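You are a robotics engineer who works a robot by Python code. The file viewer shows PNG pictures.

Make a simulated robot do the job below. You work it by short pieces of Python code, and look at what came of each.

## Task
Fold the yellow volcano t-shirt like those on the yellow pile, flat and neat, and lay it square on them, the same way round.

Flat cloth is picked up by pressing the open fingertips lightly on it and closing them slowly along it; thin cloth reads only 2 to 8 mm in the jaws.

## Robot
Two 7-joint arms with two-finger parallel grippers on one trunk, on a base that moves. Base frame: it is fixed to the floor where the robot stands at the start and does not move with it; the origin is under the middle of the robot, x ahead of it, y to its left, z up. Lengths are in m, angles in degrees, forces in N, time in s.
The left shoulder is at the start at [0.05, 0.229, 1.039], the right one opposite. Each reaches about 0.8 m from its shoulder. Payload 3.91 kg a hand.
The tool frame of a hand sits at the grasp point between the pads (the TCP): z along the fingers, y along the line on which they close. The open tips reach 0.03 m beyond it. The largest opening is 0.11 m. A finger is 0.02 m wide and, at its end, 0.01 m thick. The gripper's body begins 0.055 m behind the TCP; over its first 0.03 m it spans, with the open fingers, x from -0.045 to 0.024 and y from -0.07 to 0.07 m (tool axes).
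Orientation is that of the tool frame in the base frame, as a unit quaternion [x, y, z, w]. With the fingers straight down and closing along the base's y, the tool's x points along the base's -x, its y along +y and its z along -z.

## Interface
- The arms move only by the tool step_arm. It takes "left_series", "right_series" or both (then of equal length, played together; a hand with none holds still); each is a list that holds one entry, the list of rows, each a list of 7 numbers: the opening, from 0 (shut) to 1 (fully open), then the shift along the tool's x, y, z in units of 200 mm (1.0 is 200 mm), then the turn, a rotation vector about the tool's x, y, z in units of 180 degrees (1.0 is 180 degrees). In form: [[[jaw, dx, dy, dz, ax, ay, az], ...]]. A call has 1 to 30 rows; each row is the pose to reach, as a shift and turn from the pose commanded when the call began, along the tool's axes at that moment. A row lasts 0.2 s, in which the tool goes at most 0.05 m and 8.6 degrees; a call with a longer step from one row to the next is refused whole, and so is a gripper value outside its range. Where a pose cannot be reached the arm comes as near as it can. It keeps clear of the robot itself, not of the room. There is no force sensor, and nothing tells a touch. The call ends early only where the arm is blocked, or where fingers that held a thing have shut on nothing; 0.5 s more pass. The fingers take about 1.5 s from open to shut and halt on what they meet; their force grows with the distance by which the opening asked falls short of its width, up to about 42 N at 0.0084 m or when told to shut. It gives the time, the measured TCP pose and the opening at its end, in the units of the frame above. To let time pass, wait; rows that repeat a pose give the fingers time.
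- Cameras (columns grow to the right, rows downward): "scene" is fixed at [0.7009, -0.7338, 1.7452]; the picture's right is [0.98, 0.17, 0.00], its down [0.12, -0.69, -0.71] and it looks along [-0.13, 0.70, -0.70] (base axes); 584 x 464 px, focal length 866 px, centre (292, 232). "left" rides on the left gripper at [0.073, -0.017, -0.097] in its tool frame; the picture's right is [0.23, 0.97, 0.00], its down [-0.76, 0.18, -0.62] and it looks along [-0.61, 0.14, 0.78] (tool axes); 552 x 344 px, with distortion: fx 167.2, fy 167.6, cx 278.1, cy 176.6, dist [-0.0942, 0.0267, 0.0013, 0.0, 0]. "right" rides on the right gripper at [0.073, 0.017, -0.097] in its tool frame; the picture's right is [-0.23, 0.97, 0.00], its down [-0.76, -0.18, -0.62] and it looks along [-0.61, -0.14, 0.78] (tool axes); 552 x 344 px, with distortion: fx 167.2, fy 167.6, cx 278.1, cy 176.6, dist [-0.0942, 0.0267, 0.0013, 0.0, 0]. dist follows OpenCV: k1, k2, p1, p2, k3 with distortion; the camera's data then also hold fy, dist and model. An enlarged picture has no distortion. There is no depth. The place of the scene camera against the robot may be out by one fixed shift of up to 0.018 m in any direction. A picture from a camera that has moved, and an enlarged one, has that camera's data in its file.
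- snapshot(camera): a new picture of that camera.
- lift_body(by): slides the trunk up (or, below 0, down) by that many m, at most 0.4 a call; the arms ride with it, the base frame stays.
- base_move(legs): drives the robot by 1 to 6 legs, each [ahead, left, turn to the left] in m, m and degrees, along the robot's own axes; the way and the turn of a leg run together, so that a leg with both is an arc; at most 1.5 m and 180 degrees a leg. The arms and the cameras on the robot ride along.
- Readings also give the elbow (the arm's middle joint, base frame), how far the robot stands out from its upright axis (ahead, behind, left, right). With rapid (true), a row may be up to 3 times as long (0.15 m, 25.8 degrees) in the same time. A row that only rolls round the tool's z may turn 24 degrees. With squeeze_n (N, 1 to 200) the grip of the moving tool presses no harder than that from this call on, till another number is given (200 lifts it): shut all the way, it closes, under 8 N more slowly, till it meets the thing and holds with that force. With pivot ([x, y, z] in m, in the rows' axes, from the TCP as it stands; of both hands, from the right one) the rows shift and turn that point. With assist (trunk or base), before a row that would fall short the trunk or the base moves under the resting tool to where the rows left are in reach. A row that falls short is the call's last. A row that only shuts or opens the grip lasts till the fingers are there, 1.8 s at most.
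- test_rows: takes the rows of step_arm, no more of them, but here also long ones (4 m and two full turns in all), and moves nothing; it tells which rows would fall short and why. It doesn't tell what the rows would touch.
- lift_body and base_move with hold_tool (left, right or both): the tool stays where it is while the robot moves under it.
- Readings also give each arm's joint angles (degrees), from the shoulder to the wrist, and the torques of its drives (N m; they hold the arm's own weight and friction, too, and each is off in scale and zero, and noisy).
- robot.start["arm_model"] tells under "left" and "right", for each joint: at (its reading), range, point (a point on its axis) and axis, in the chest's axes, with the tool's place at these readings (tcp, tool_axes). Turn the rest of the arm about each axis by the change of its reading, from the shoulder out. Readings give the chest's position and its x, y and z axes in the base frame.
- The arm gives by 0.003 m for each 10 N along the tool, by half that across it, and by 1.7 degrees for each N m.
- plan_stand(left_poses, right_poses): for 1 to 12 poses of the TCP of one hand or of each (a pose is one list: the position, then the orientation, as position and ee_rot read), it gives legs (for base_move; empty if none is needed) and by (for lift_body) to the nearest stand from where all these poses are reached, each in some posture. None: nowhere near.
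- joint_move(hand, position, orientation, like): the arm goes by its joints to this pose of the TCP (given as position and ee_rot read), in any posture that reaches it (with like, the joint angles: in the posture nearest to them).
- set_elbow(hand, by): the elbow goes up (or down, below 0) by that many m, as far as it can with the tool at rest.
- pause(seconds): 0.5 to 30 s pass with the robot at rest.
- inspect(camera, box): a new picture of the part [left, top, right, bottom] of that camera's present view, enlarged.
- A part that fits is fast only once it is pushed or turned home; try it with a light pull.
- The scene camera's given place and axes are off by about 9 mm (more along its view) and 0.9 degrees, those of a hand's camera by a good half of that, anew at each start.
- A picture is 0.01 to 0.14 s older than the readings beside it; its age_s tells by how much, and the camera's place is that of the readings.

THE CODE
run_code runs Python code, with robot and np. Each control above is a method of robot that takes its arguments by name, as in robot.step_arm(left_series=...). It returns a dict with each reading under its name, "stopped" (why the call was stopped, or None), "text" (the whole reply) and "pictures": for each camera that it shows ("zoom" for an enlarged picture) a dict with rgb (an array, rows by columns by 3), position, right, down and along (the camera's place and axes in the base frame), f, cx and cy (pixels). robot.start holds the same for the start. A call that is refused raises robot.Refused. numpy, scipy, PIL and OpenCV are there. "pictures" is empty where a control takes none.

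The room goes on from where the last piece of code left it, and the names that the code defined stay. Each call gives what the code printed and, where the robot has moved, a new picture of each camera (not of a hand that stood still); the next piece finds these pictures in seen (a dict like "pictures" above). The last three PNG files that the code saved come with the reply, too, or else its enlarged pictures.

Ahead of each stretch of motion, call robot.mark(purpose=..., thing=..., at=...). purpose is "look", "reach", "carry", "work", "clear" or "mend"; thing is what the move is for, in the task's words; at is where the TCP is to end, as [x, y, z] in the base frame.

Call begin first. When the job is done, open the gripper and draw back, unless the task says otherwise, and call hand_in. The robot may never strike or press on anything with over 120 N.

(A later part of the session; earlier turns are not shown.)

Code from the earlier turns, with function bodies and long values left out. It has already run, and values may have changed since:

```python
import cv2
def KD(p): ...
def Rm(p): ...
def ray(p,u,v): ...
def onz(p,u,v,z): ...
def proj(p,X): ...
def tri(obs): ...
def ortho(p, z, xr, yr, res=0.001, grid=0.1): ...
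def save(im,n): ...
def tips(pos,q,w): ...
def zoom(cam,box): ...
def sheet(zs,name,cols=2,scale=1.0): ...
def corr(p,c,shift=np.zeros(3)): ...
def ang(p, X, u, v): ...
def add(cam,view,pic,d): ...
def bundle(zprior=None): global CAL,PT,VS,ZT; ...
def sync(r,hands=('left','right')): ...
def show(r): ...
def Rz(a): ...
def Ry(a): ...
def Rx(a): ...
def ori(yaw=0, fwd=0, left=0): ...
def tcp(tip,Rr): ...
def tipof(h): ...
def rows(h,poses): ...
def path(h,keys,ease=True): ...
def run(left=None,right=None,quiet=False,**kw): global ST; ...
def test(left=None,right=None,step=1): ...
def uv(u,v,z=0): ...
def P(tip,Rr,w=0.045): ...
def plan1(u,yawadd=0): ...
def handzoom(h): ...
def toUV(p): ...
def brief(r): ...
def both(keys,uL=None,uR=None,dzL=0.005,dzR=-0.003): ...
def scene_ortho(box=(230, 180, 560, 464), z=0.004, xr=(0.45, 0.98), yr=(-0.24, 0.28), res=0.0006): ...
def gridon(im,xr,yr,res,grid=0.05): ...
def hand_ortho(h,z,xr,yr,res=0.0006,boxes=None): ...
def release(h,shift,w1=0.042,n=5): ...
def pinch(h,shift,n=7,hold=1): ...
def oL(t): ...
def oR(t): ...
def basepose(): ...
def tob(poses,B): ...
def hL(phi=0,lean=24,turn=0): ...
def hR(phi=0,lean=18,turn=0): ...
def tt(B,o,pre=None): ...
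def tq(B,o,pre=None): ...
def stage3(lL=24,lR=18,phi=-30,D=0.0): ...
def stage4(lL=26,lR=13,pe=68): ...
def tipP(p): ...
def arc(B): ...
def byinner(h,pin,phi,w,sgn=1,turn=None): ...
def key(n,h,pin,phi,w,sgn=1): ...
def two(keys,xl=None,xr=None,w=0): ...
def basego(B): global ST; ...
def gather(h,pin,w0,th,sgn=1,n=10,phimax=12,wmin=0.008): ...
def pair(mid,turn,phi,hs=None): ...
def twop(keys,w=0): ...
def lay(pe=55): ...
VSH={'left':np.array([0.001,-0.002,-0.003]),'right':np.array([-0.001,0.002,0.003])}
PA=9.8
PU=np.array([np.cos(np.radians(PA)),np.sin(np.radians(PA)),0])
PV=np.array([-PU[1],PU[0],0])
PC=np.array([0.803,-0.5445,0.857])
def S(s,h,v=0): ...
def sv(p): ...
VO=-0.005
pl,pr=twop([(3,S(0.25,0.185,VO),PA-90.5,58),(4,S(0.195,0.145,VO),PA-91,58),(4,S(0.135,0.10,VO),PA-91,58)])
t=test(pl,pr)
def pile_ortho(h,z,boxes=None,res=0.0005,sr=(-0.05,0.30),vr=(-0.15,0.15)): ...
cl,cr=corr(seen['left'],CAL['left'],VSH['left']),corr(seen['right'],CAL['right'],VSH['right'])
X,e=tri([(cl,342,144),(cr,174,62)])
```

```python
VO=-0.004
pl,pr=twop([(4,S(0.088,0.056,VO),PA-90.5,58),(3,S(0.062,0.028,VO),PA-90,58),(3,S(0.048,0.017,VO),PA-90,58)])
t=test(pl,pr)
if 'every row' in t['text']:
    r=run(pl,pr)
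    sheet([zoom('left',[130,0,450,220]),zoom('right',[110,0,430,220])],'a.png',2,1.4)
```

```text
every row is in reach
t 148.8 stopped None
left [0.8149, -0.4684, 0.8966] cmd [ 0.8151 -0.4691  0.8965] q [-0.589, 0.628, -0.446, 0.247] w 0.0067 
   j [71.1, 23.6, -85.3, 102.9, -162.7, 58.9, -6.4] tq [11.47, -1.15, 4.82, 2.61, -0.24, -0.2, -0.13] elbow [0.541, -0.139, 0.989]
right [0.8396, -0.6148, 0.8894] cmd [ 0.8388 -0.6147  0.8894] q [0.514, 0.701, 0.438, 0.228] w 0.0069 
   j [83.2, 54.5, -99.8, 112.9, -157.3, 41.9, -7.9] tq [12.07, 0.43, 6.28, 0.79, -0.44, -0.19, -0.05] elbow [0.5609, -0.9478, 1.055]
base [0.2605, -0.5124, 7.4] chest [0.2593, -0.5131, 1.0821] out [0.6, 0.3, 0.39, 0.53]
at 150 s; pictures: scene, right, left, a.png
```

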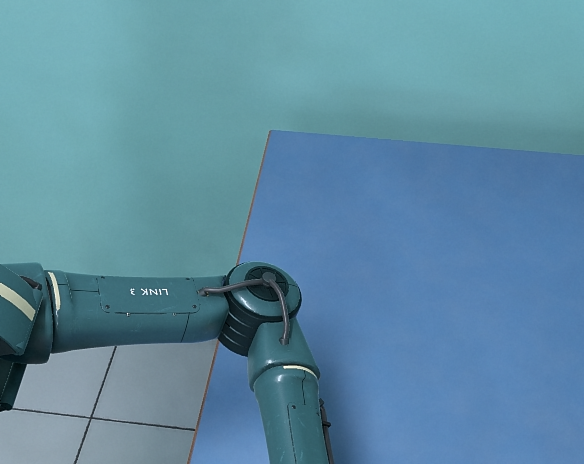

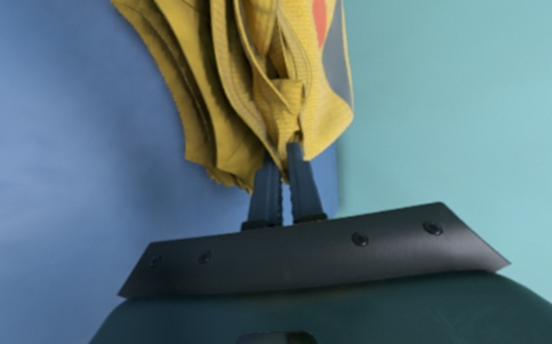

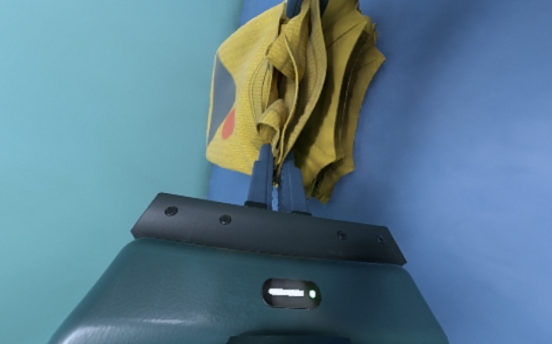

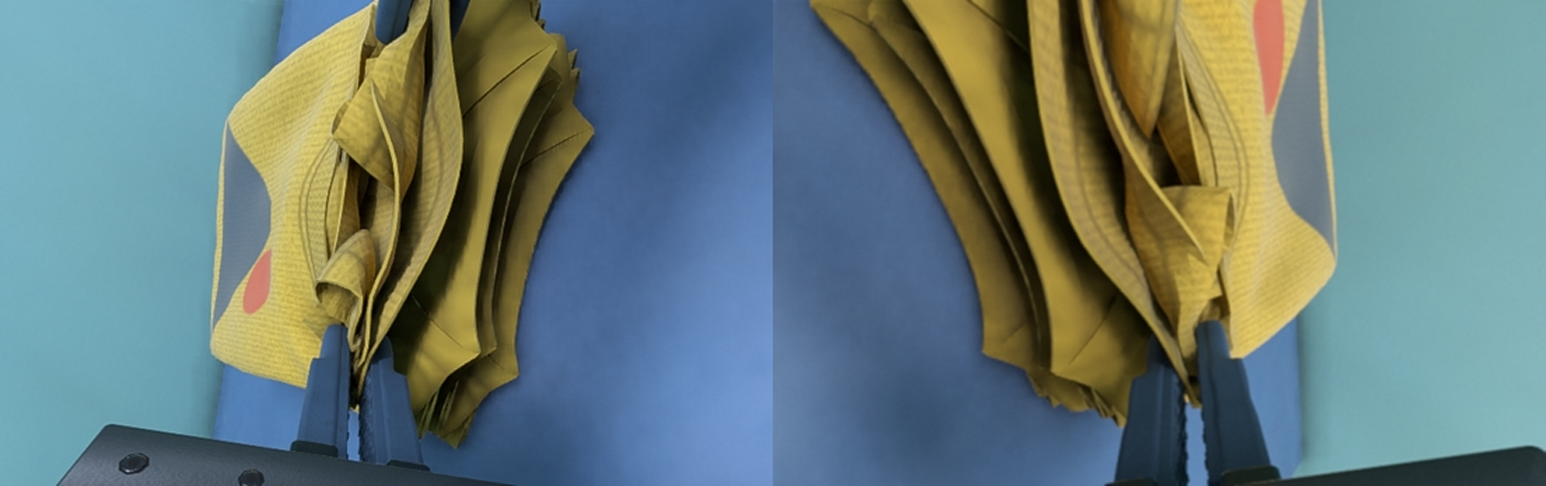

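```python
ZL=zoom('left',[190,10,320,190]);ZR=zoom('right',[270,0,380,175])
print(sheet([ZL,ZR],'a.png',2,2))
print(ZL['rgb'].shape)
```

```text
(552, 347)
(347, 552, 3)
at 154 s; pictures: none, as the robot has not moved
```

```python
print(sheet([ZL,ZR],'a2.png',2,1.8))
```

```text
(552, 347)
at 154 s; pictures: a2.png
```

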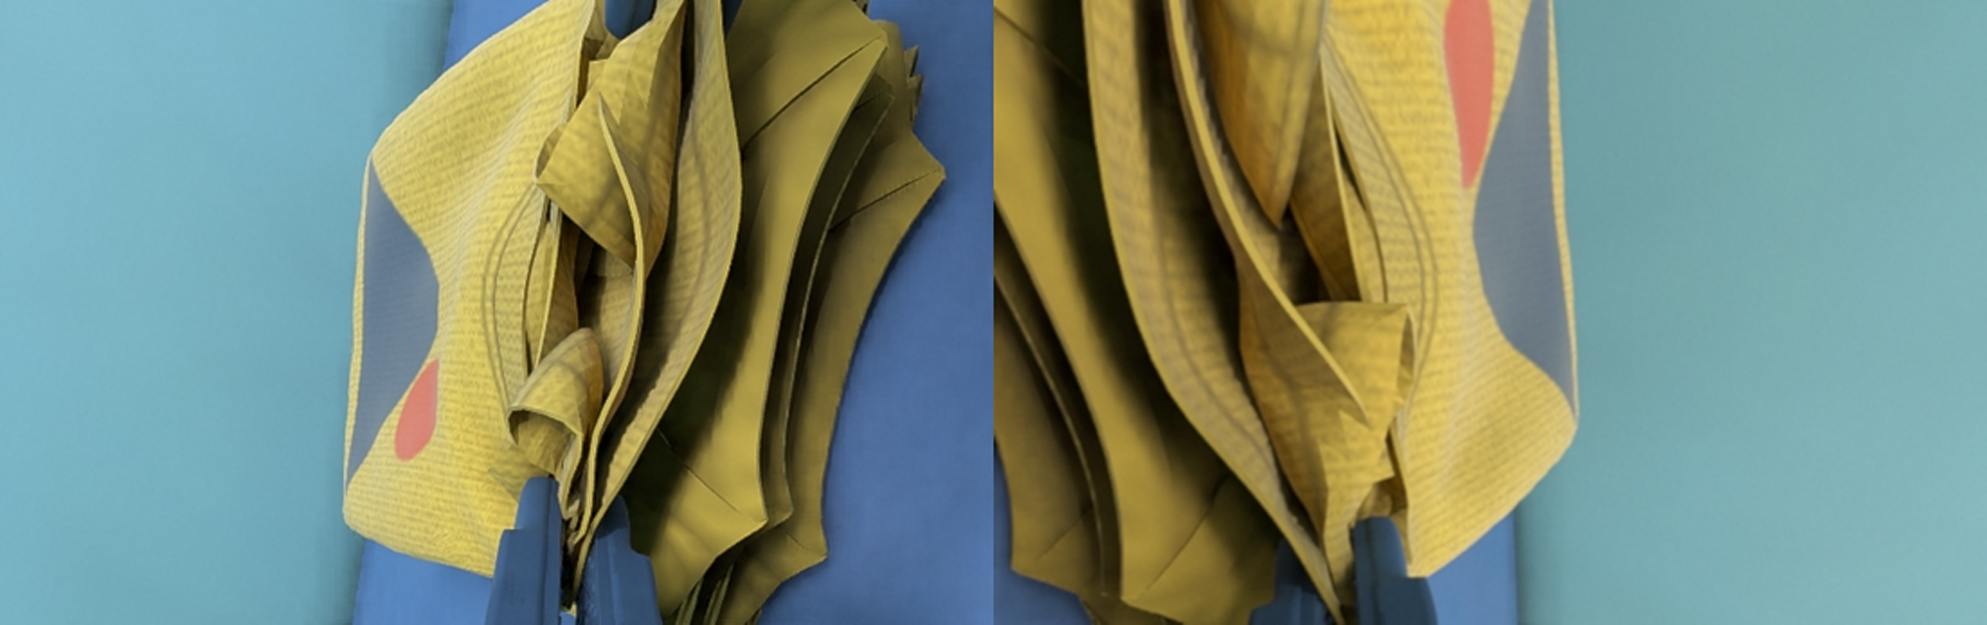

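```python
zl,zr=corr(ZL,CAL['left'],VSH['left']),corr(ZR,CAL['right'],VSH['right'])
def T2(a,b,k=1.8,off=552): 
    X,e=tri([(zl,a[0]/k,a[1]/k),(zr,b[0]/k-off,b[1]/k)]); return sv(X),e
print('volR',T2((371,157),(1573,412)))
print('voltopR',T2((437,280),(1488,300)))
print('sun near edge',T2((436,360),(1467,187)))
print('colR pile',T2((886,43),(1121,598)))
print('neck',T2((482,285),(1438,270)))
for h in(0.03,0.04,0.05): print(h,sv(onz(zl,346/1.8,497/1.8,PC[2]+h)),sv(onz(zl,345/1.8,522/1.8,PC[2]+h)),sv(onz(zl,371/1.8,157/1.8,PC[2]+h)))
print(sv(zl['position']),sv(zr['position']))
```

```text
volR (array([ 0.2212, -0.0658,  0.0356]), [0.0021, 0.0021])
voltopR (array([ 0.1658, -0.0147,  0.0204]), [0.0012, 0.0012])
sun near edge (array([0.1523, 0.0176, 0.0216]), [0.0011, 0.0011])
colR pile (array([ 0.0049, -0.059 , -0.0082]), [0.0037, 0.0037])
neck (array([ 0.1131, -0.0066,  0.0256]), [0.0012, 0.0012])
0.03 [0.2264 0.0908 0.03  ] [0.2231 0.1039 0.03  ] [ 0.2498 -0.0763  0.03  ]
0.04 [0.1922 0.0851 0.04  ] [0.1893 0.0966 0.04  ] [ 0.213 -0.063  0.04 ]
0.05 [0.1581 0.0794 0.05  ] [0.1555 0.0894 0.05  ] [ 0.1762 -0.0497  0.05  ]
[-0.0732  0.0405  0.1177] [-0.0598 -0.0267  0.099 ]
at 154 s; pictures: none, as the robot has not moved
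```

```python
pl,pr=twop([(4,S(0.034,0.016,VO),PA-90,54)])
def rel(n,s,h,phi,w):
    e=(Rz(PA-90)*Rx(phi)).apply([0,1,0]); a,b=pair(S(s,h,VO)+e*(w-0.007)/2,PA-90,phi)
    return (n,a[0],a[1],w),(n,b[0],b[1],w)
t=test(pl,pr)
if 'every row' in t['text']:
    r=run(pl,pr,quiet=True);brief(r)
    robot.mark(purpose='clear',thing='folded yellow volcano t-shirt on the pile',at=S(-0.05,0.1,0.064).tolist())
    ks=[rel(4,0.034,0.016,54,0.03)]
    pl,pr=path('left',[k[0] for k in ks],False),path('right',[k[1] for k in ks],False)
    t=test(pl,pr)
    if 'every row' in t['text']:
        r=run(pl,pr,quiet=True);brief(r)
    sheet([zoom('left',[170,0,410,220]),zoom('right',[150,0,390,220])],'a.png',2,1.6)
```

```text
every row is in reach
left dz 0.0008 tipz 0.0804 [0.     0.0006 0.0008] [10.77, -0.79, 4.85, 2.52, 0.02, -0.27, -0.08] 0.0067
right dz -0.0003 tipz 0.0724 [-0.0001  0.0003 -0.0003] [11.6, 0.76, 5.73, 1.05, -0.17, -0.16, -0.05] 0.007
every row is in reach
left dz -0.0003 tipz 0.0897 [-0.0007  0.0008 -0.0003] [13.54, -1.25, 6.34, 2.06, -0.71, -0.33, -0.06] 0.0298
right dz -0.0006 tipz 0.0817 [ 0.0006  0.0001 -0.0006] [12.33, -0.32, 6.86, 0.92, -0.48, -0.23, -0.08] 0.0299
at 160 s; pictures: scene, right, left, a.png
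```

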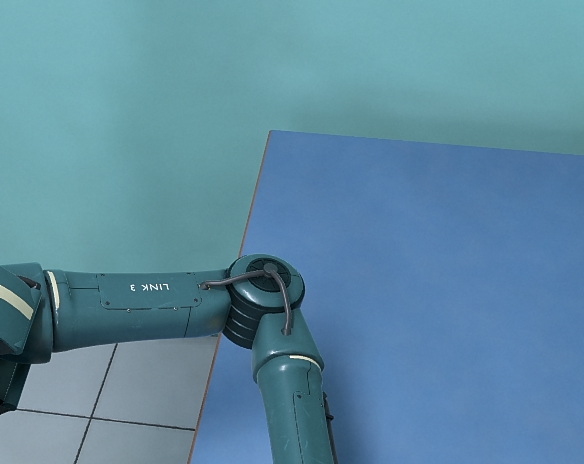

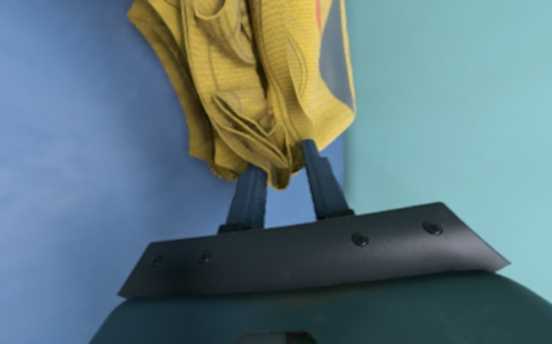

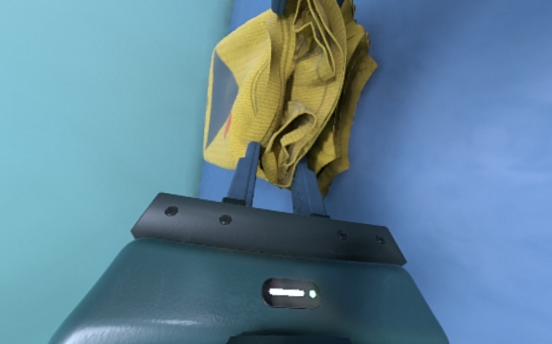

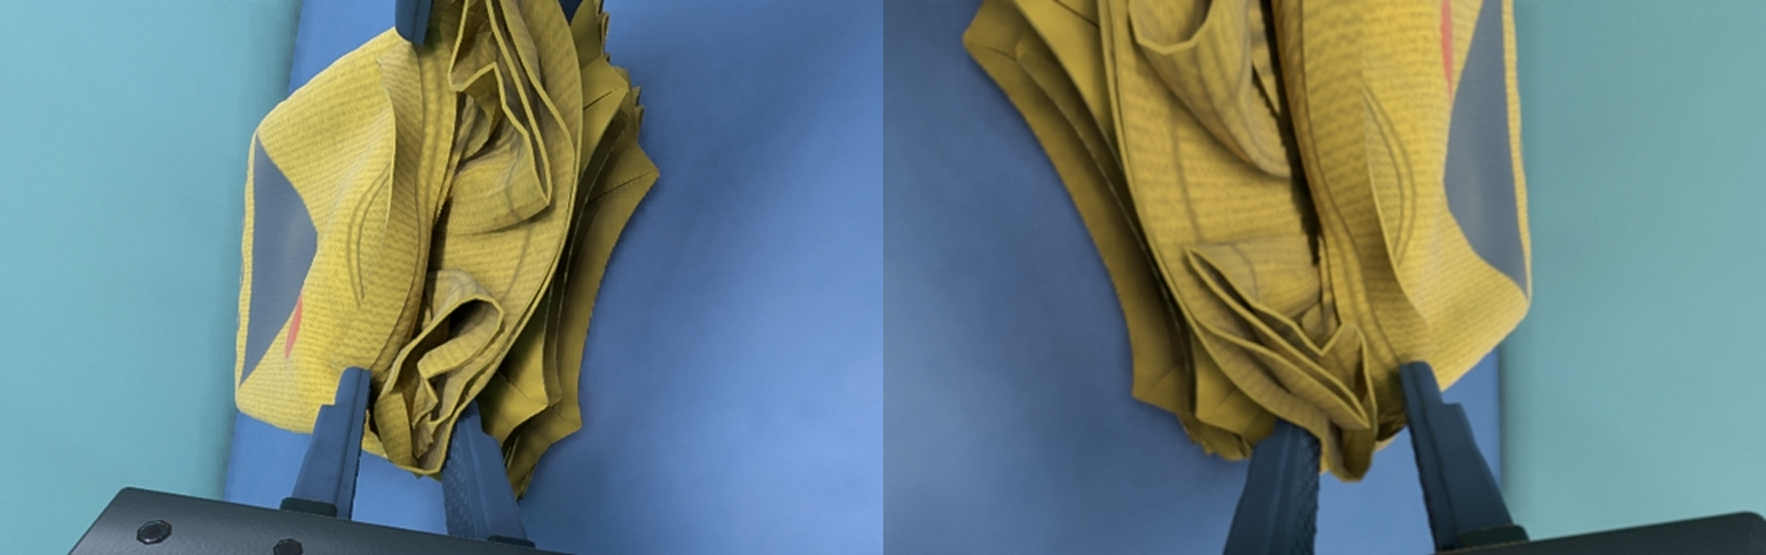

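```python
ks=[rel(4,0.005,0.015,49,0.032),rel(4,-0.04,0.015,44,0.03)]
pl,pr=path('left',[k[0] for k in ks]),path('right',[k[1] for k in ks])
t=test(pl,pr)
if 'every row' in t['text']:
    r=run(pl,pr,quiet=True);brief(r)
    sheet([zoom('left',[170,0,410,220]),zoom('right',[150,0,390,220])],'a.png',2,1.6)
```

```text
every row is in reach
left dz 0.0001 tipz 0.0874 [-0.0005  0.0007  0.0001] [12.54, -1.58, 5.9, 1.69, -0.59, -0.4, -0.19] 0.0298
right dz -0.0005 tipz 0.0794 [-0.0002 -0.0005 -0.0005] [10.85, 0.14, 6.28, 0.86, -0.4, -0.28, -0.08] 0.0296
at 162 s; pictures: scene, right, left, a.png
```

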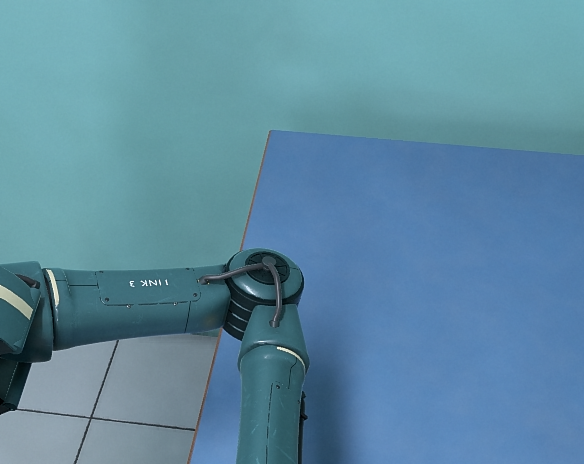

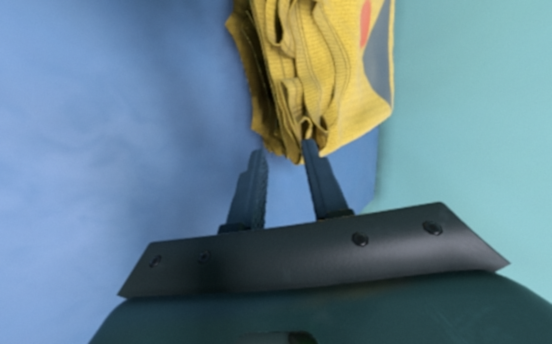

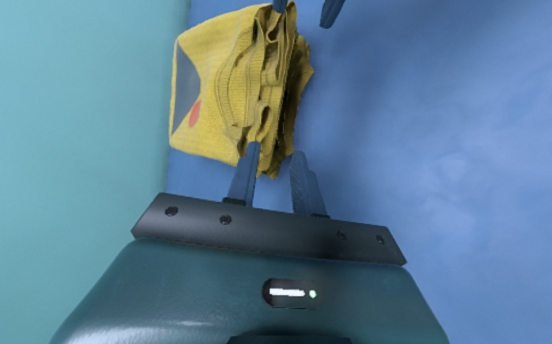

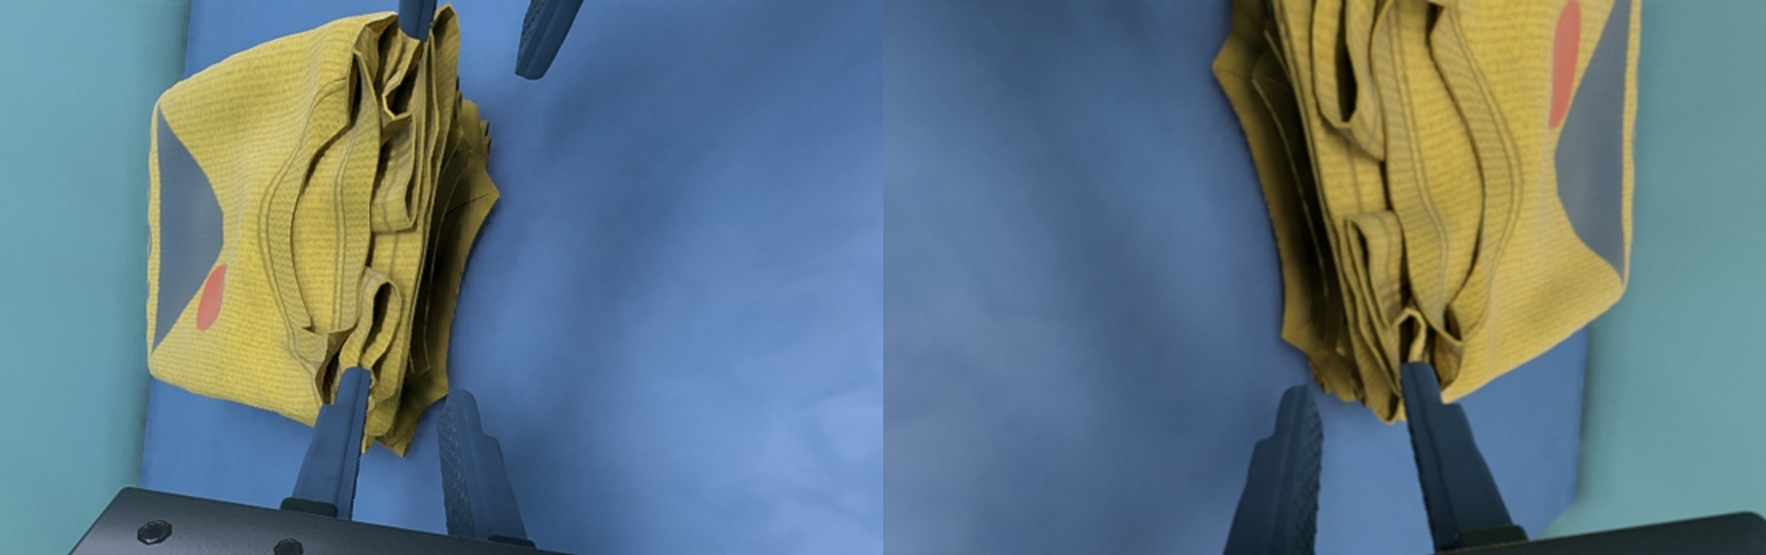

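```python
a,b=pair(S(-0.045,0.06,VO),PA-90,38,0.068); a2,b2=pair(S(0.0,0.18,VO),PA-90,22,0.08)
pl=path('left',[(3,a[0],a[1],0.04),(6,a2[0],a2[1],0.06)]);pr=path('right',[(3,b[0],b[1],0.04),(6,b2[0],b2[1],0.06)])
t=test(pl,pr)
if 'every row' in t['text']:
    r=run(pl,pr,quiet=True);brief(r)
    save(np.hstack([pile_ortho('left',0.024),pile_ortho('right',0.024)]),'p.png')
```

```text
every row is in reach
left dz 0.0003 tipz 0.2444 [-0.0001  0.0004  0.0003] [14.72, -0.94, 5.86, 0.37, -0.11, -0.55, -0.15] 0.0587
right dz 0.0001 tipz 0.2364 [0.0002 0.0001 0.0001] [13.14, -1.71, 6.36, -1.29, -0.13, -0.36, 0.02] 0.0586
at 164 s; pictures: scene, right, left, p.png
```

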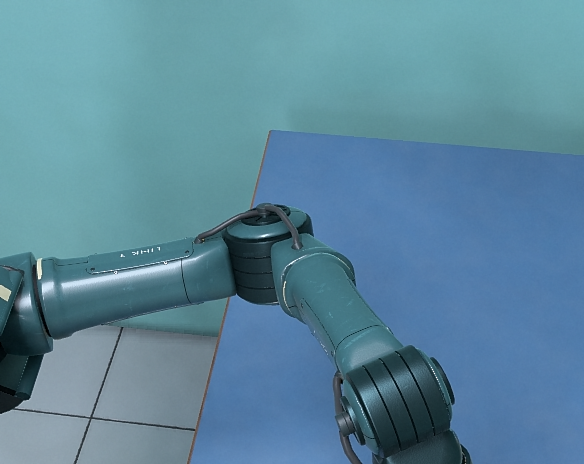

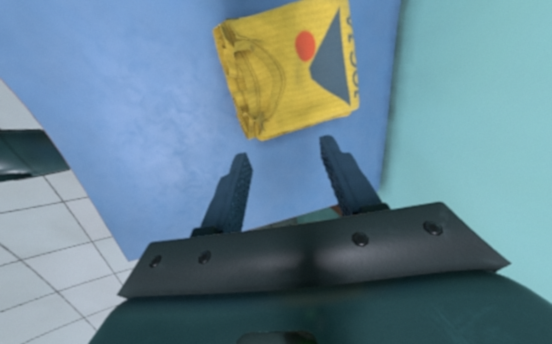

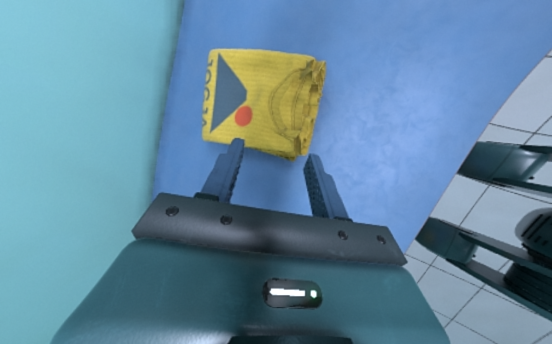

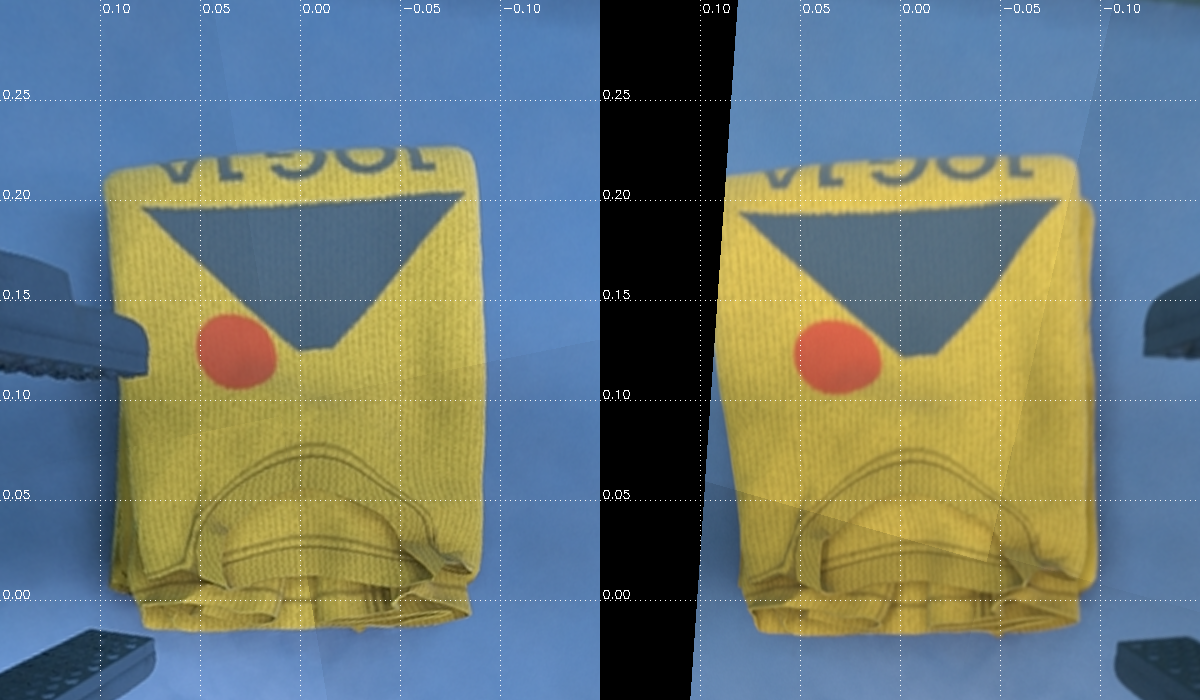

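```python
ZL=zoom('left',[195,38,335,168]);ZR=zoom('right',[205,0,368,148])
ZL2=zoom('left',[265,48,335,108]);ZL3=zoom('left',[258,102,328,164]);ZR2=zoom('right',[208,10,290,80]);ZR3=zoom('right',[218,78,298,146])
sheet([ZL,ZR],'a.png',2,1.7);sheet([ZL2,ZL3,ZR2,ZR3],'b.png',2,1.4)
```

```text
at 164 s; pictures: a.png, b.png
```

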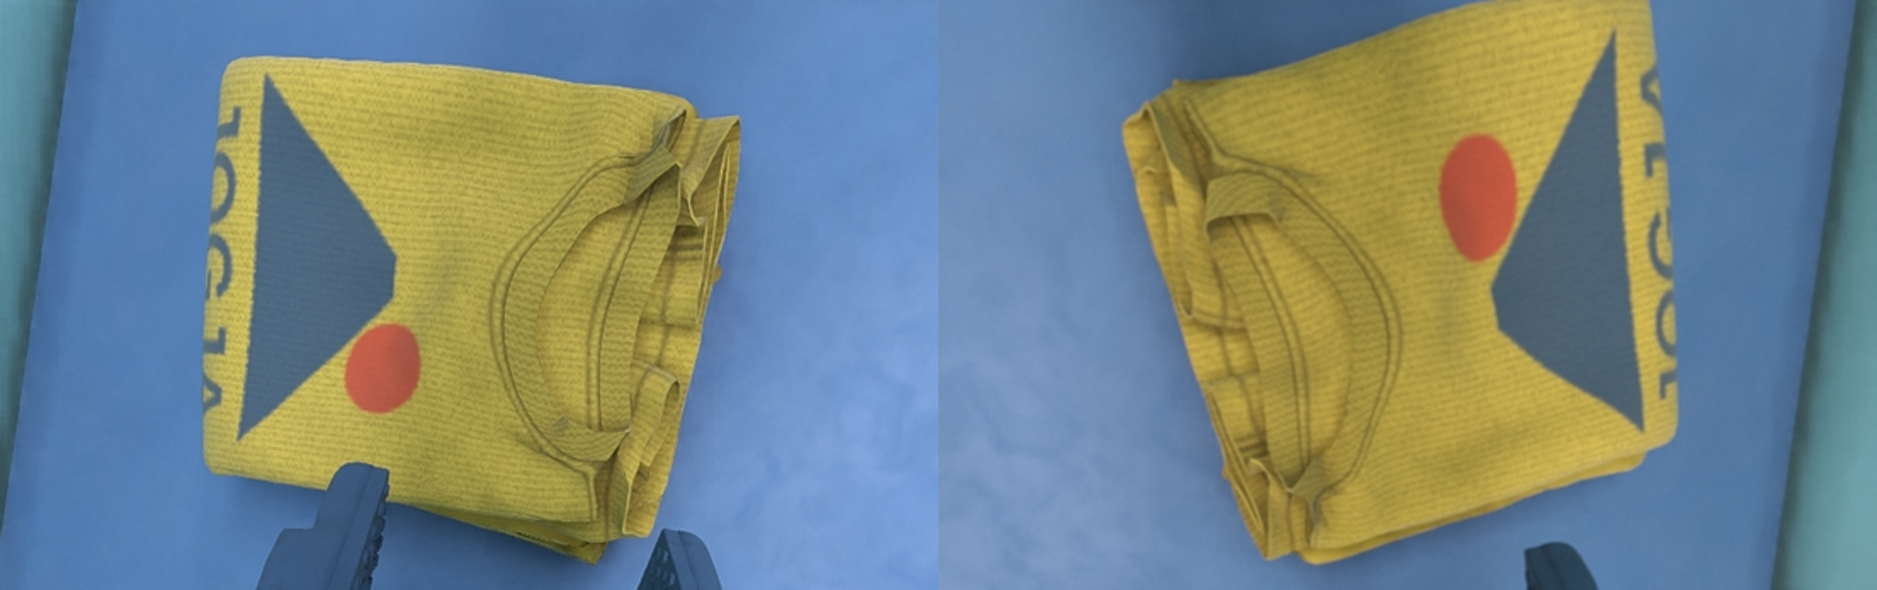

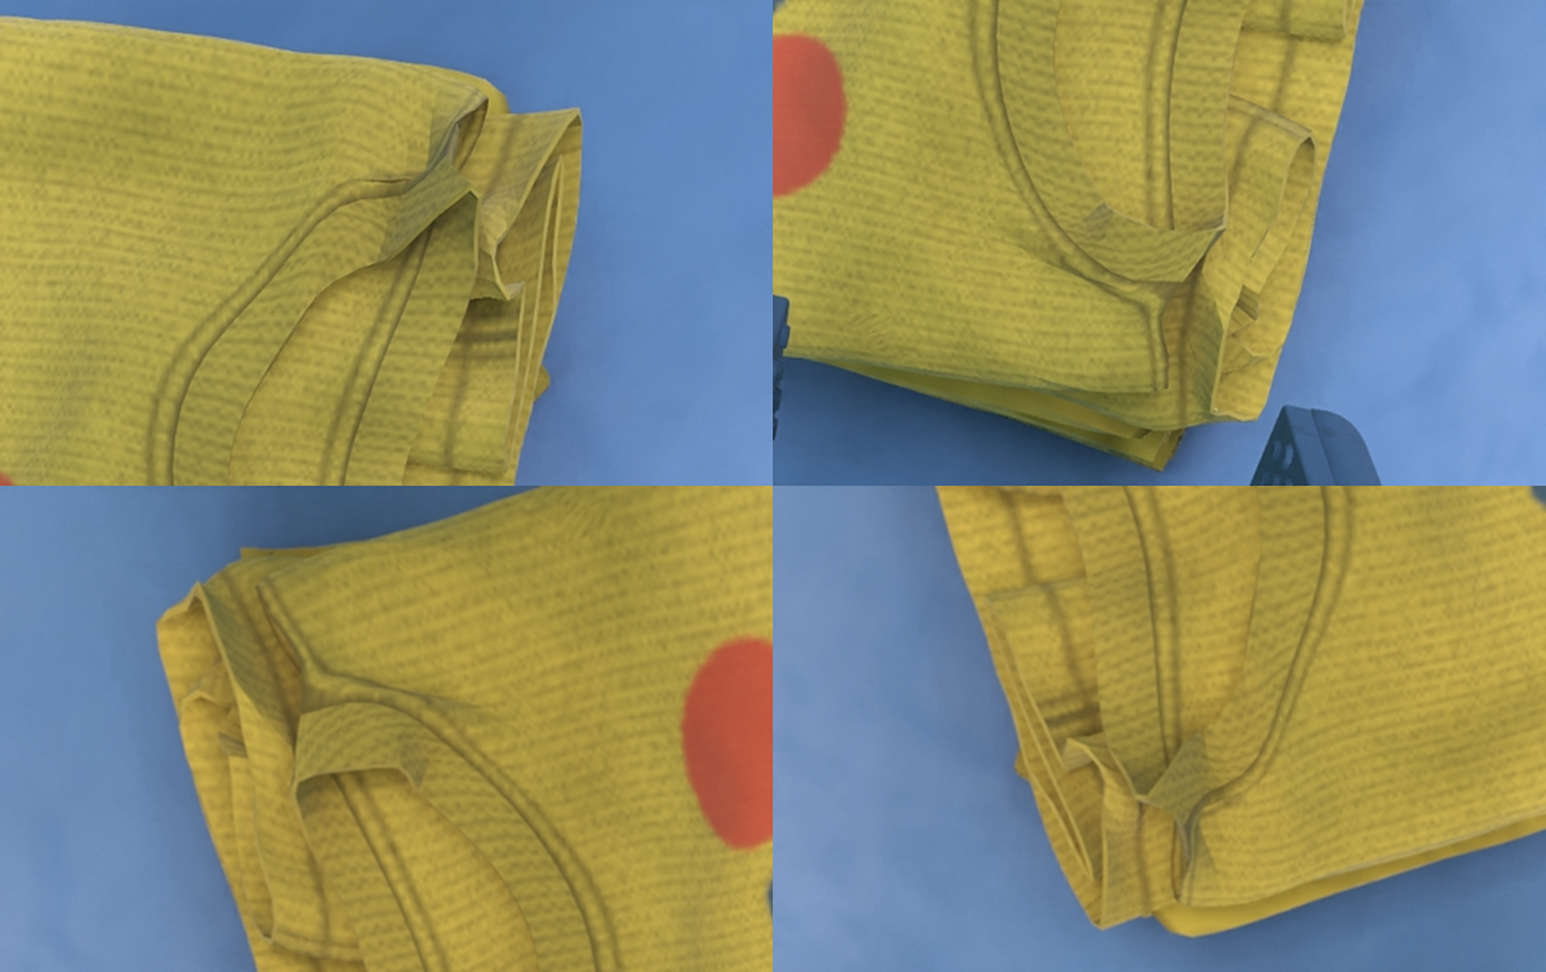

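```python
zl,zr=corr(ZL,CAL['left'],VSH['left']),corr(ZR,CAL['right'],VSH['right'])
for n,a,b in(('volR',(266,72),(1644,434)),('volL',(238,441),(1615,28)),('sun',(383,368),(1479,198)),('voltopR',(397,259),(1498,329)),('colR',(677,164),(1285,492)),('colL',(629,431),(1207,221)),('shR',(683,110),(1311,543)),('shL',(595,520),(1186,104)),('hemR',(739,116),(1268,560)),('hemL',(651,536),(1123,124)),('panelL',(679,382),(1187,317)),('panelR',(697,327),(1203,381))):
    print(n,T2(a,b,1.7))
res=0.0005;sr=(-0.04,0.27);vr=(-0.12,0.12)
ss=np.arange(sr[1],sr[0],-res); vs=np.arange(vr[1],vr[0],-res); Vv,Ss=np.meshgrid(vs,ss)
def warp(p,z):
    X=PC+Ss.reshape(-1,1)*PU+Vv.reshape(-1,1)*PV+[0,0,z]; u=proj(p,X).astype(np.float32)
    return cv2.remap(p['rgb'][:,:,1].astype(np.float32),u[:,0].reshape(Ss.shape),u[:,1].reshape(Ss.shape),cv2.INTER_LINEAR)
def nrm(a):
    a=cv2.GaussianBlur(a,(0,0),1.0); a=a-cv2.GaussianBlur(a,(0,0),6); return a/np.sqrt(cv2.GaussianBlur(a*a,(0,0),8)+1)
hs=np.arange(-0.01,0.06,0.001);best=None
for sh in range(-9,3,1):
    C=np.array([cv2.GaussianBlur(nrm(warp(zl,z))*np.roll(nrm(warp(zr,z)),sh,0),(0,0),9) for z in hs]); sc=C.max(0)[120:500,100:380].mean()
    if best is None or sc>best[0]: best=(sc,sh,hs[C.argmax(0)],C.max(0))
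print(best[:2]);Hm=best[2]
col=cv2.applyColorMap(np.uint8(np.clip((Hm+0.01)/0.07,0,1)*255),cv2.COLORMAP_JET)[:,:,::-1].copy(); col[best[3]<0.3]=0
save(gridon(col,sr,vr,res),'h.png')
print(np.round(Hm[100:570:40,80:420:40]*1000).astype(int))
```

```text
volR (array([ 0.2019, -0.0819,  0.0244]), [0.001, 0.001])
volL (array([0.1939, 0.0803, 0.0253]), [0.0005, 0.0005])
sun (array([0.1236, 0.032 , 0.0222]), [0.0008, 0.0008])
voltopR (array([ 0.1307, -0.0175,  0.0121]), [0.0008, 0.0008])
colR (array([ 0.0075, -0.0625,  0.0333]), [0.0025, 0.0025])
colL (array([0.0041, 0.0374, 0.0307]), [0.0001, 0.0001])
shR (array([ 0.0149, -0.0899,  0.0135]), [0.0011, 0.0011])
shL (array([0.0113, 0.0776, 0.0155]), [0.0005, 0.0005])
hemR (array([-0.0069, -0.093 ,  0.0067]), [0.0012, 0.0012])
hemL (array([-0.0131,  0.0796,  0.0021]), [0.0004, 0.0004])
panelL (array([-0.0106,  0.0122,  0.0126]), [0.0012, 0.0012])
panelR (array([-0.0119, -0.0114,  0.0094]), [0.0011, 0.0011])
(np.float32(0.6552474), -6)
[[19 20 21 23 20 23 23 24 26]
 [17 22 22 22 23 24 26 28 26]
 [-6 21 44 44 43 44 44 26 30]
 [17 24 19  6 16 17 17 25 29]
 [29 27 25 17  6 16 18 22 29]
 [ 9 28 -3 17 27 19 19 19 28]
 [28 29 28 27 26 24 22 18 25]
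 [23 25 21 24 26 27 23 18 22]
 [55 19 17 17 20 23 22 21 21]
 [19 20 17 11 10 -5 18 23 21]
 [23 26 25 21  9 18 20 29 20]
 [35 30  9 18 12 14 26 23 13]]
at 164 s; pictures: h.png
```

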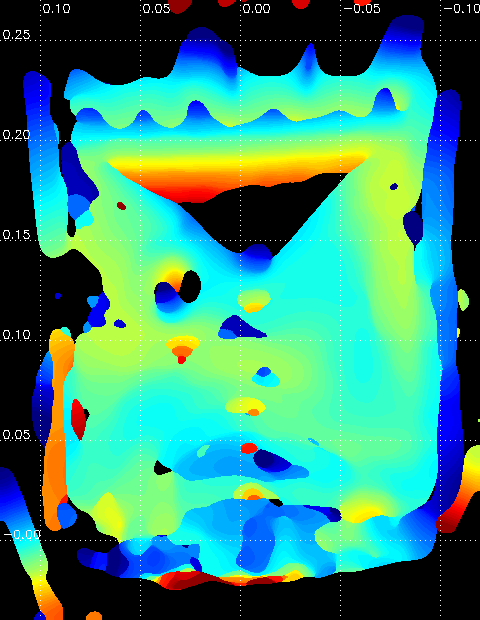

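```python
print('pile bottom near-left now',sv(onz(zl,598/1.7,563/1.7,0.8027)),'before',sv(PT['p_botNL']))
print('pile top far-right',sv(onz(zr,1643/1.7-552,463/1.7,0.850)),'near-right',sv(onz(zr,1313/1.7-552,563/1.7,0.852)))
print('before: far-right',sv(np.array([1.052,-0.595,0.85])),'shoulder L',sv(PT['p_shL']),'collar L',sv(PT['p_colL']),sv(PT['p_col3L']),'volcano',sv(PT['p_volL']),sv(PT['p_volR']),'sun',sv(PT['p_sun']))
print('mine far-right',sv(onz(zr,1674/1.7-552,440/1.7,PC[2]+0.018)),sv(onz(zl,228/1.7,60/1.7,PC[2]+0.018)),'far-left',sv(onz(zl,207/1.7,470/1.7,PC[2]+0.018)),'far mid',sv(onz(zl,205/1.7,270/1.7,PC[2]+0.02)))
```

```text
pile bottom near-left now [ 0.0159  0.1049 -0.0543] before [ 0.021   0.1101 -0.0543]
pile top far-right [ 0.2257 -0.102  -0.007 ] near-right [ 0.0154 -0.103  -0.005 ]
before: far-right [ 0.2368 -0.0921 -0.007 ] shoulder L [ 0.0227  0.0975 -0.0016] collar L [-0.002   0.0512 -0.0103] [-0.001   0.0599 -0.0506] volcano [0.1952 0.0726 0.001 ] [ 0.1974 -0.065   0.0037] sun [ 0.1301  0.0378 -0.003 ]
mine far-right [ 0.2257 -0.09    0.018 ] [ 0.2291 -0.0883  0.018 ] far-left [0.2165 0.0991 0.018 ] far mid [0.2283 0.0036 0.02  ]
at 164 s; pictures: none, as the robot has not moved
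```

```python
a,b=pair(S(-0.14,0.23,VO),PA-90,12,0.13)
robot.mark(purpose='clear',thing='folded yellow volcano t-shirt on the pile',at=tcp(*a).tolist())
pl=path('left',[(7,a[0],a[1],0.11)]);pr=path('right',[(7,b[0],b[1],0.11)])
t=test(pl,pr)
if 'every row' in t['text']:
    r=run(pl,pr)
    zs=[]
    for h in('left','right'):
        u,v=proj(corr(r['pictures'][h],CAL[h]),S(0.11,0.0))[0]
        zs.append(zoom(h,[max(0,u-70),max(0,v-60),min(552,u+70),min(344,v+60)]))
    sheet(zs,'f.png',2,1.6)
```

```text
every row is in reach
t 166.5 stopped None
left [0.6353, -0.4327, 1.122] cmd [ 0.6359 -0.4331  1.1218] q [0.731, -0.642, 0.226, 0.053] w 0.1098 
   j [97.4, 27.6, -55.7, 110.2, -80.8, 98.0, -3.3] tq [11.43, -0.92, 4.37, -0.94, -0.16, -0.42, -0.17] elbow [0.5402, -0.116, 1.1261]
right [0.6836, -0.709, 1.1144] cmd [ 0.6831 -0.7086  1.1155] q [0.627, 0.762, 0.16, -0.027] w 0.1101 
   j [124.4, 63.9, -89.2, 109.9, -63.1, 95.1, -42.0] tq [8.68, -4.04, 5.06, -2.09, 0.12, -0.28, -0.09] elbow [0.499, -0.9851, 1.166]
base [0.2606, -0.5124, 7.4] chest [0.2596, -0.513, 1.0782] out [0.47, 0.3, 0.43, 0.56]
Traceback (most recent call last):
  File "code85", line 9, in <module>
    u,v=proj(corr(r['pictures'][h],CAL[h]),S(0.11,0.0))[0]
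                  ~~~~~~~~~~~~~^^^
KeyError: 'left'
at 166 s; pictures: scene, right, left
```

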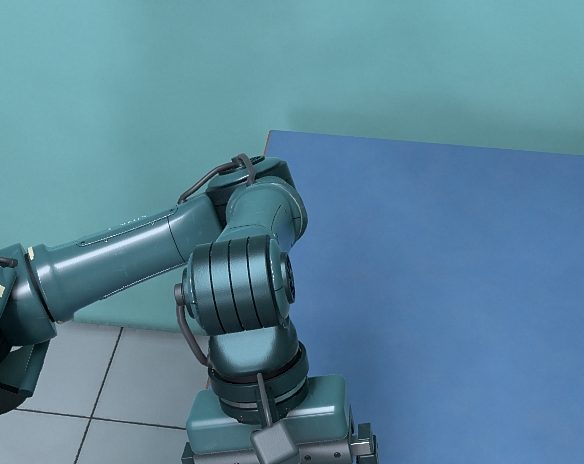

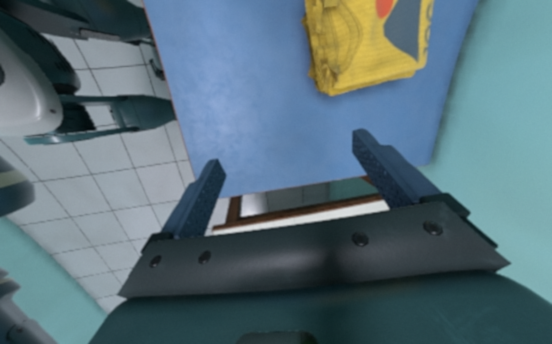

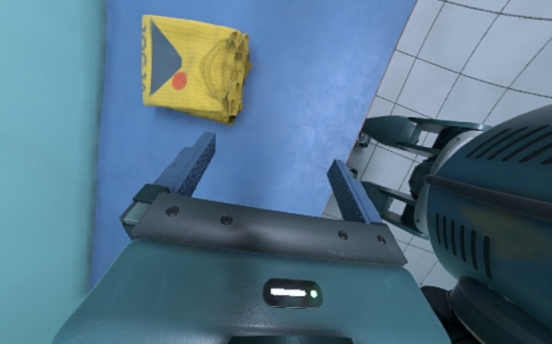

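```python
sheet([zoom('left',[128,4,265,134]),zoom('right',[292,0,445,108])],'f.png',2,1.6)
```

```text
at 166 s; pictures: f.png
```

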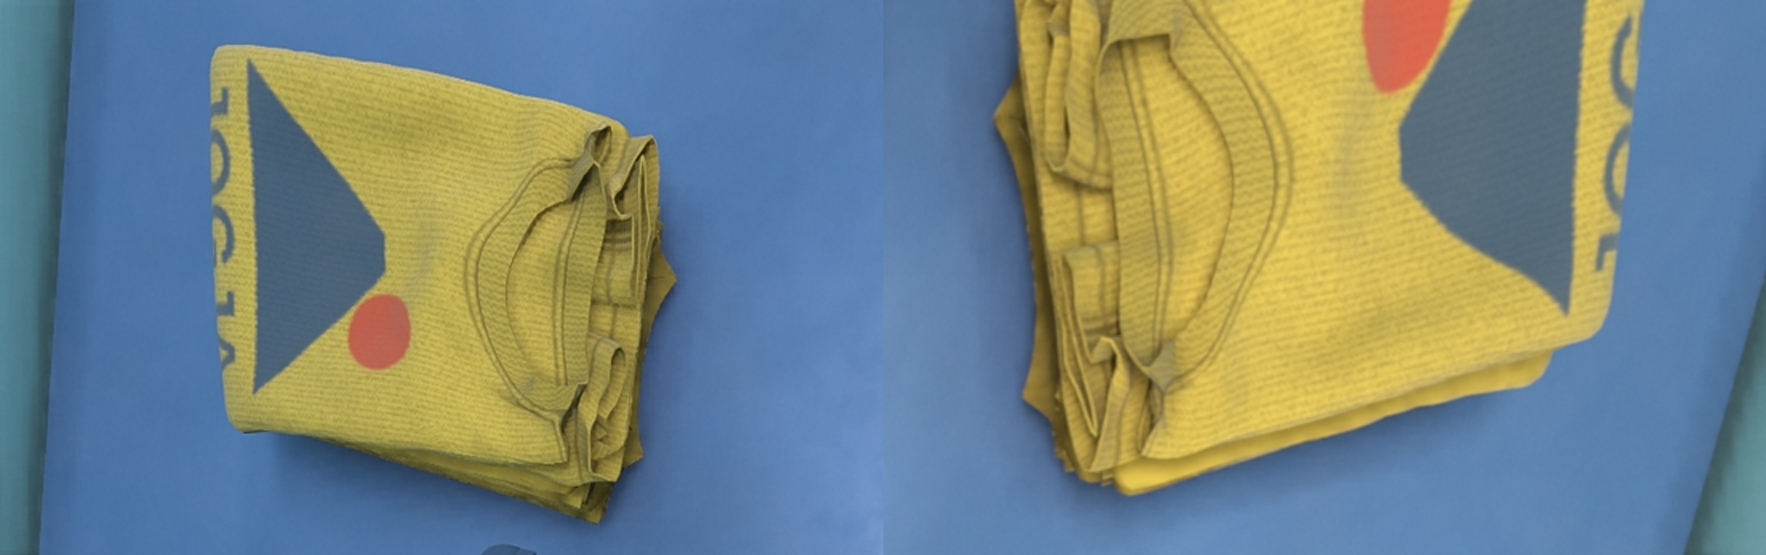

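Request:
hand_in()

```text
Handed in.
```

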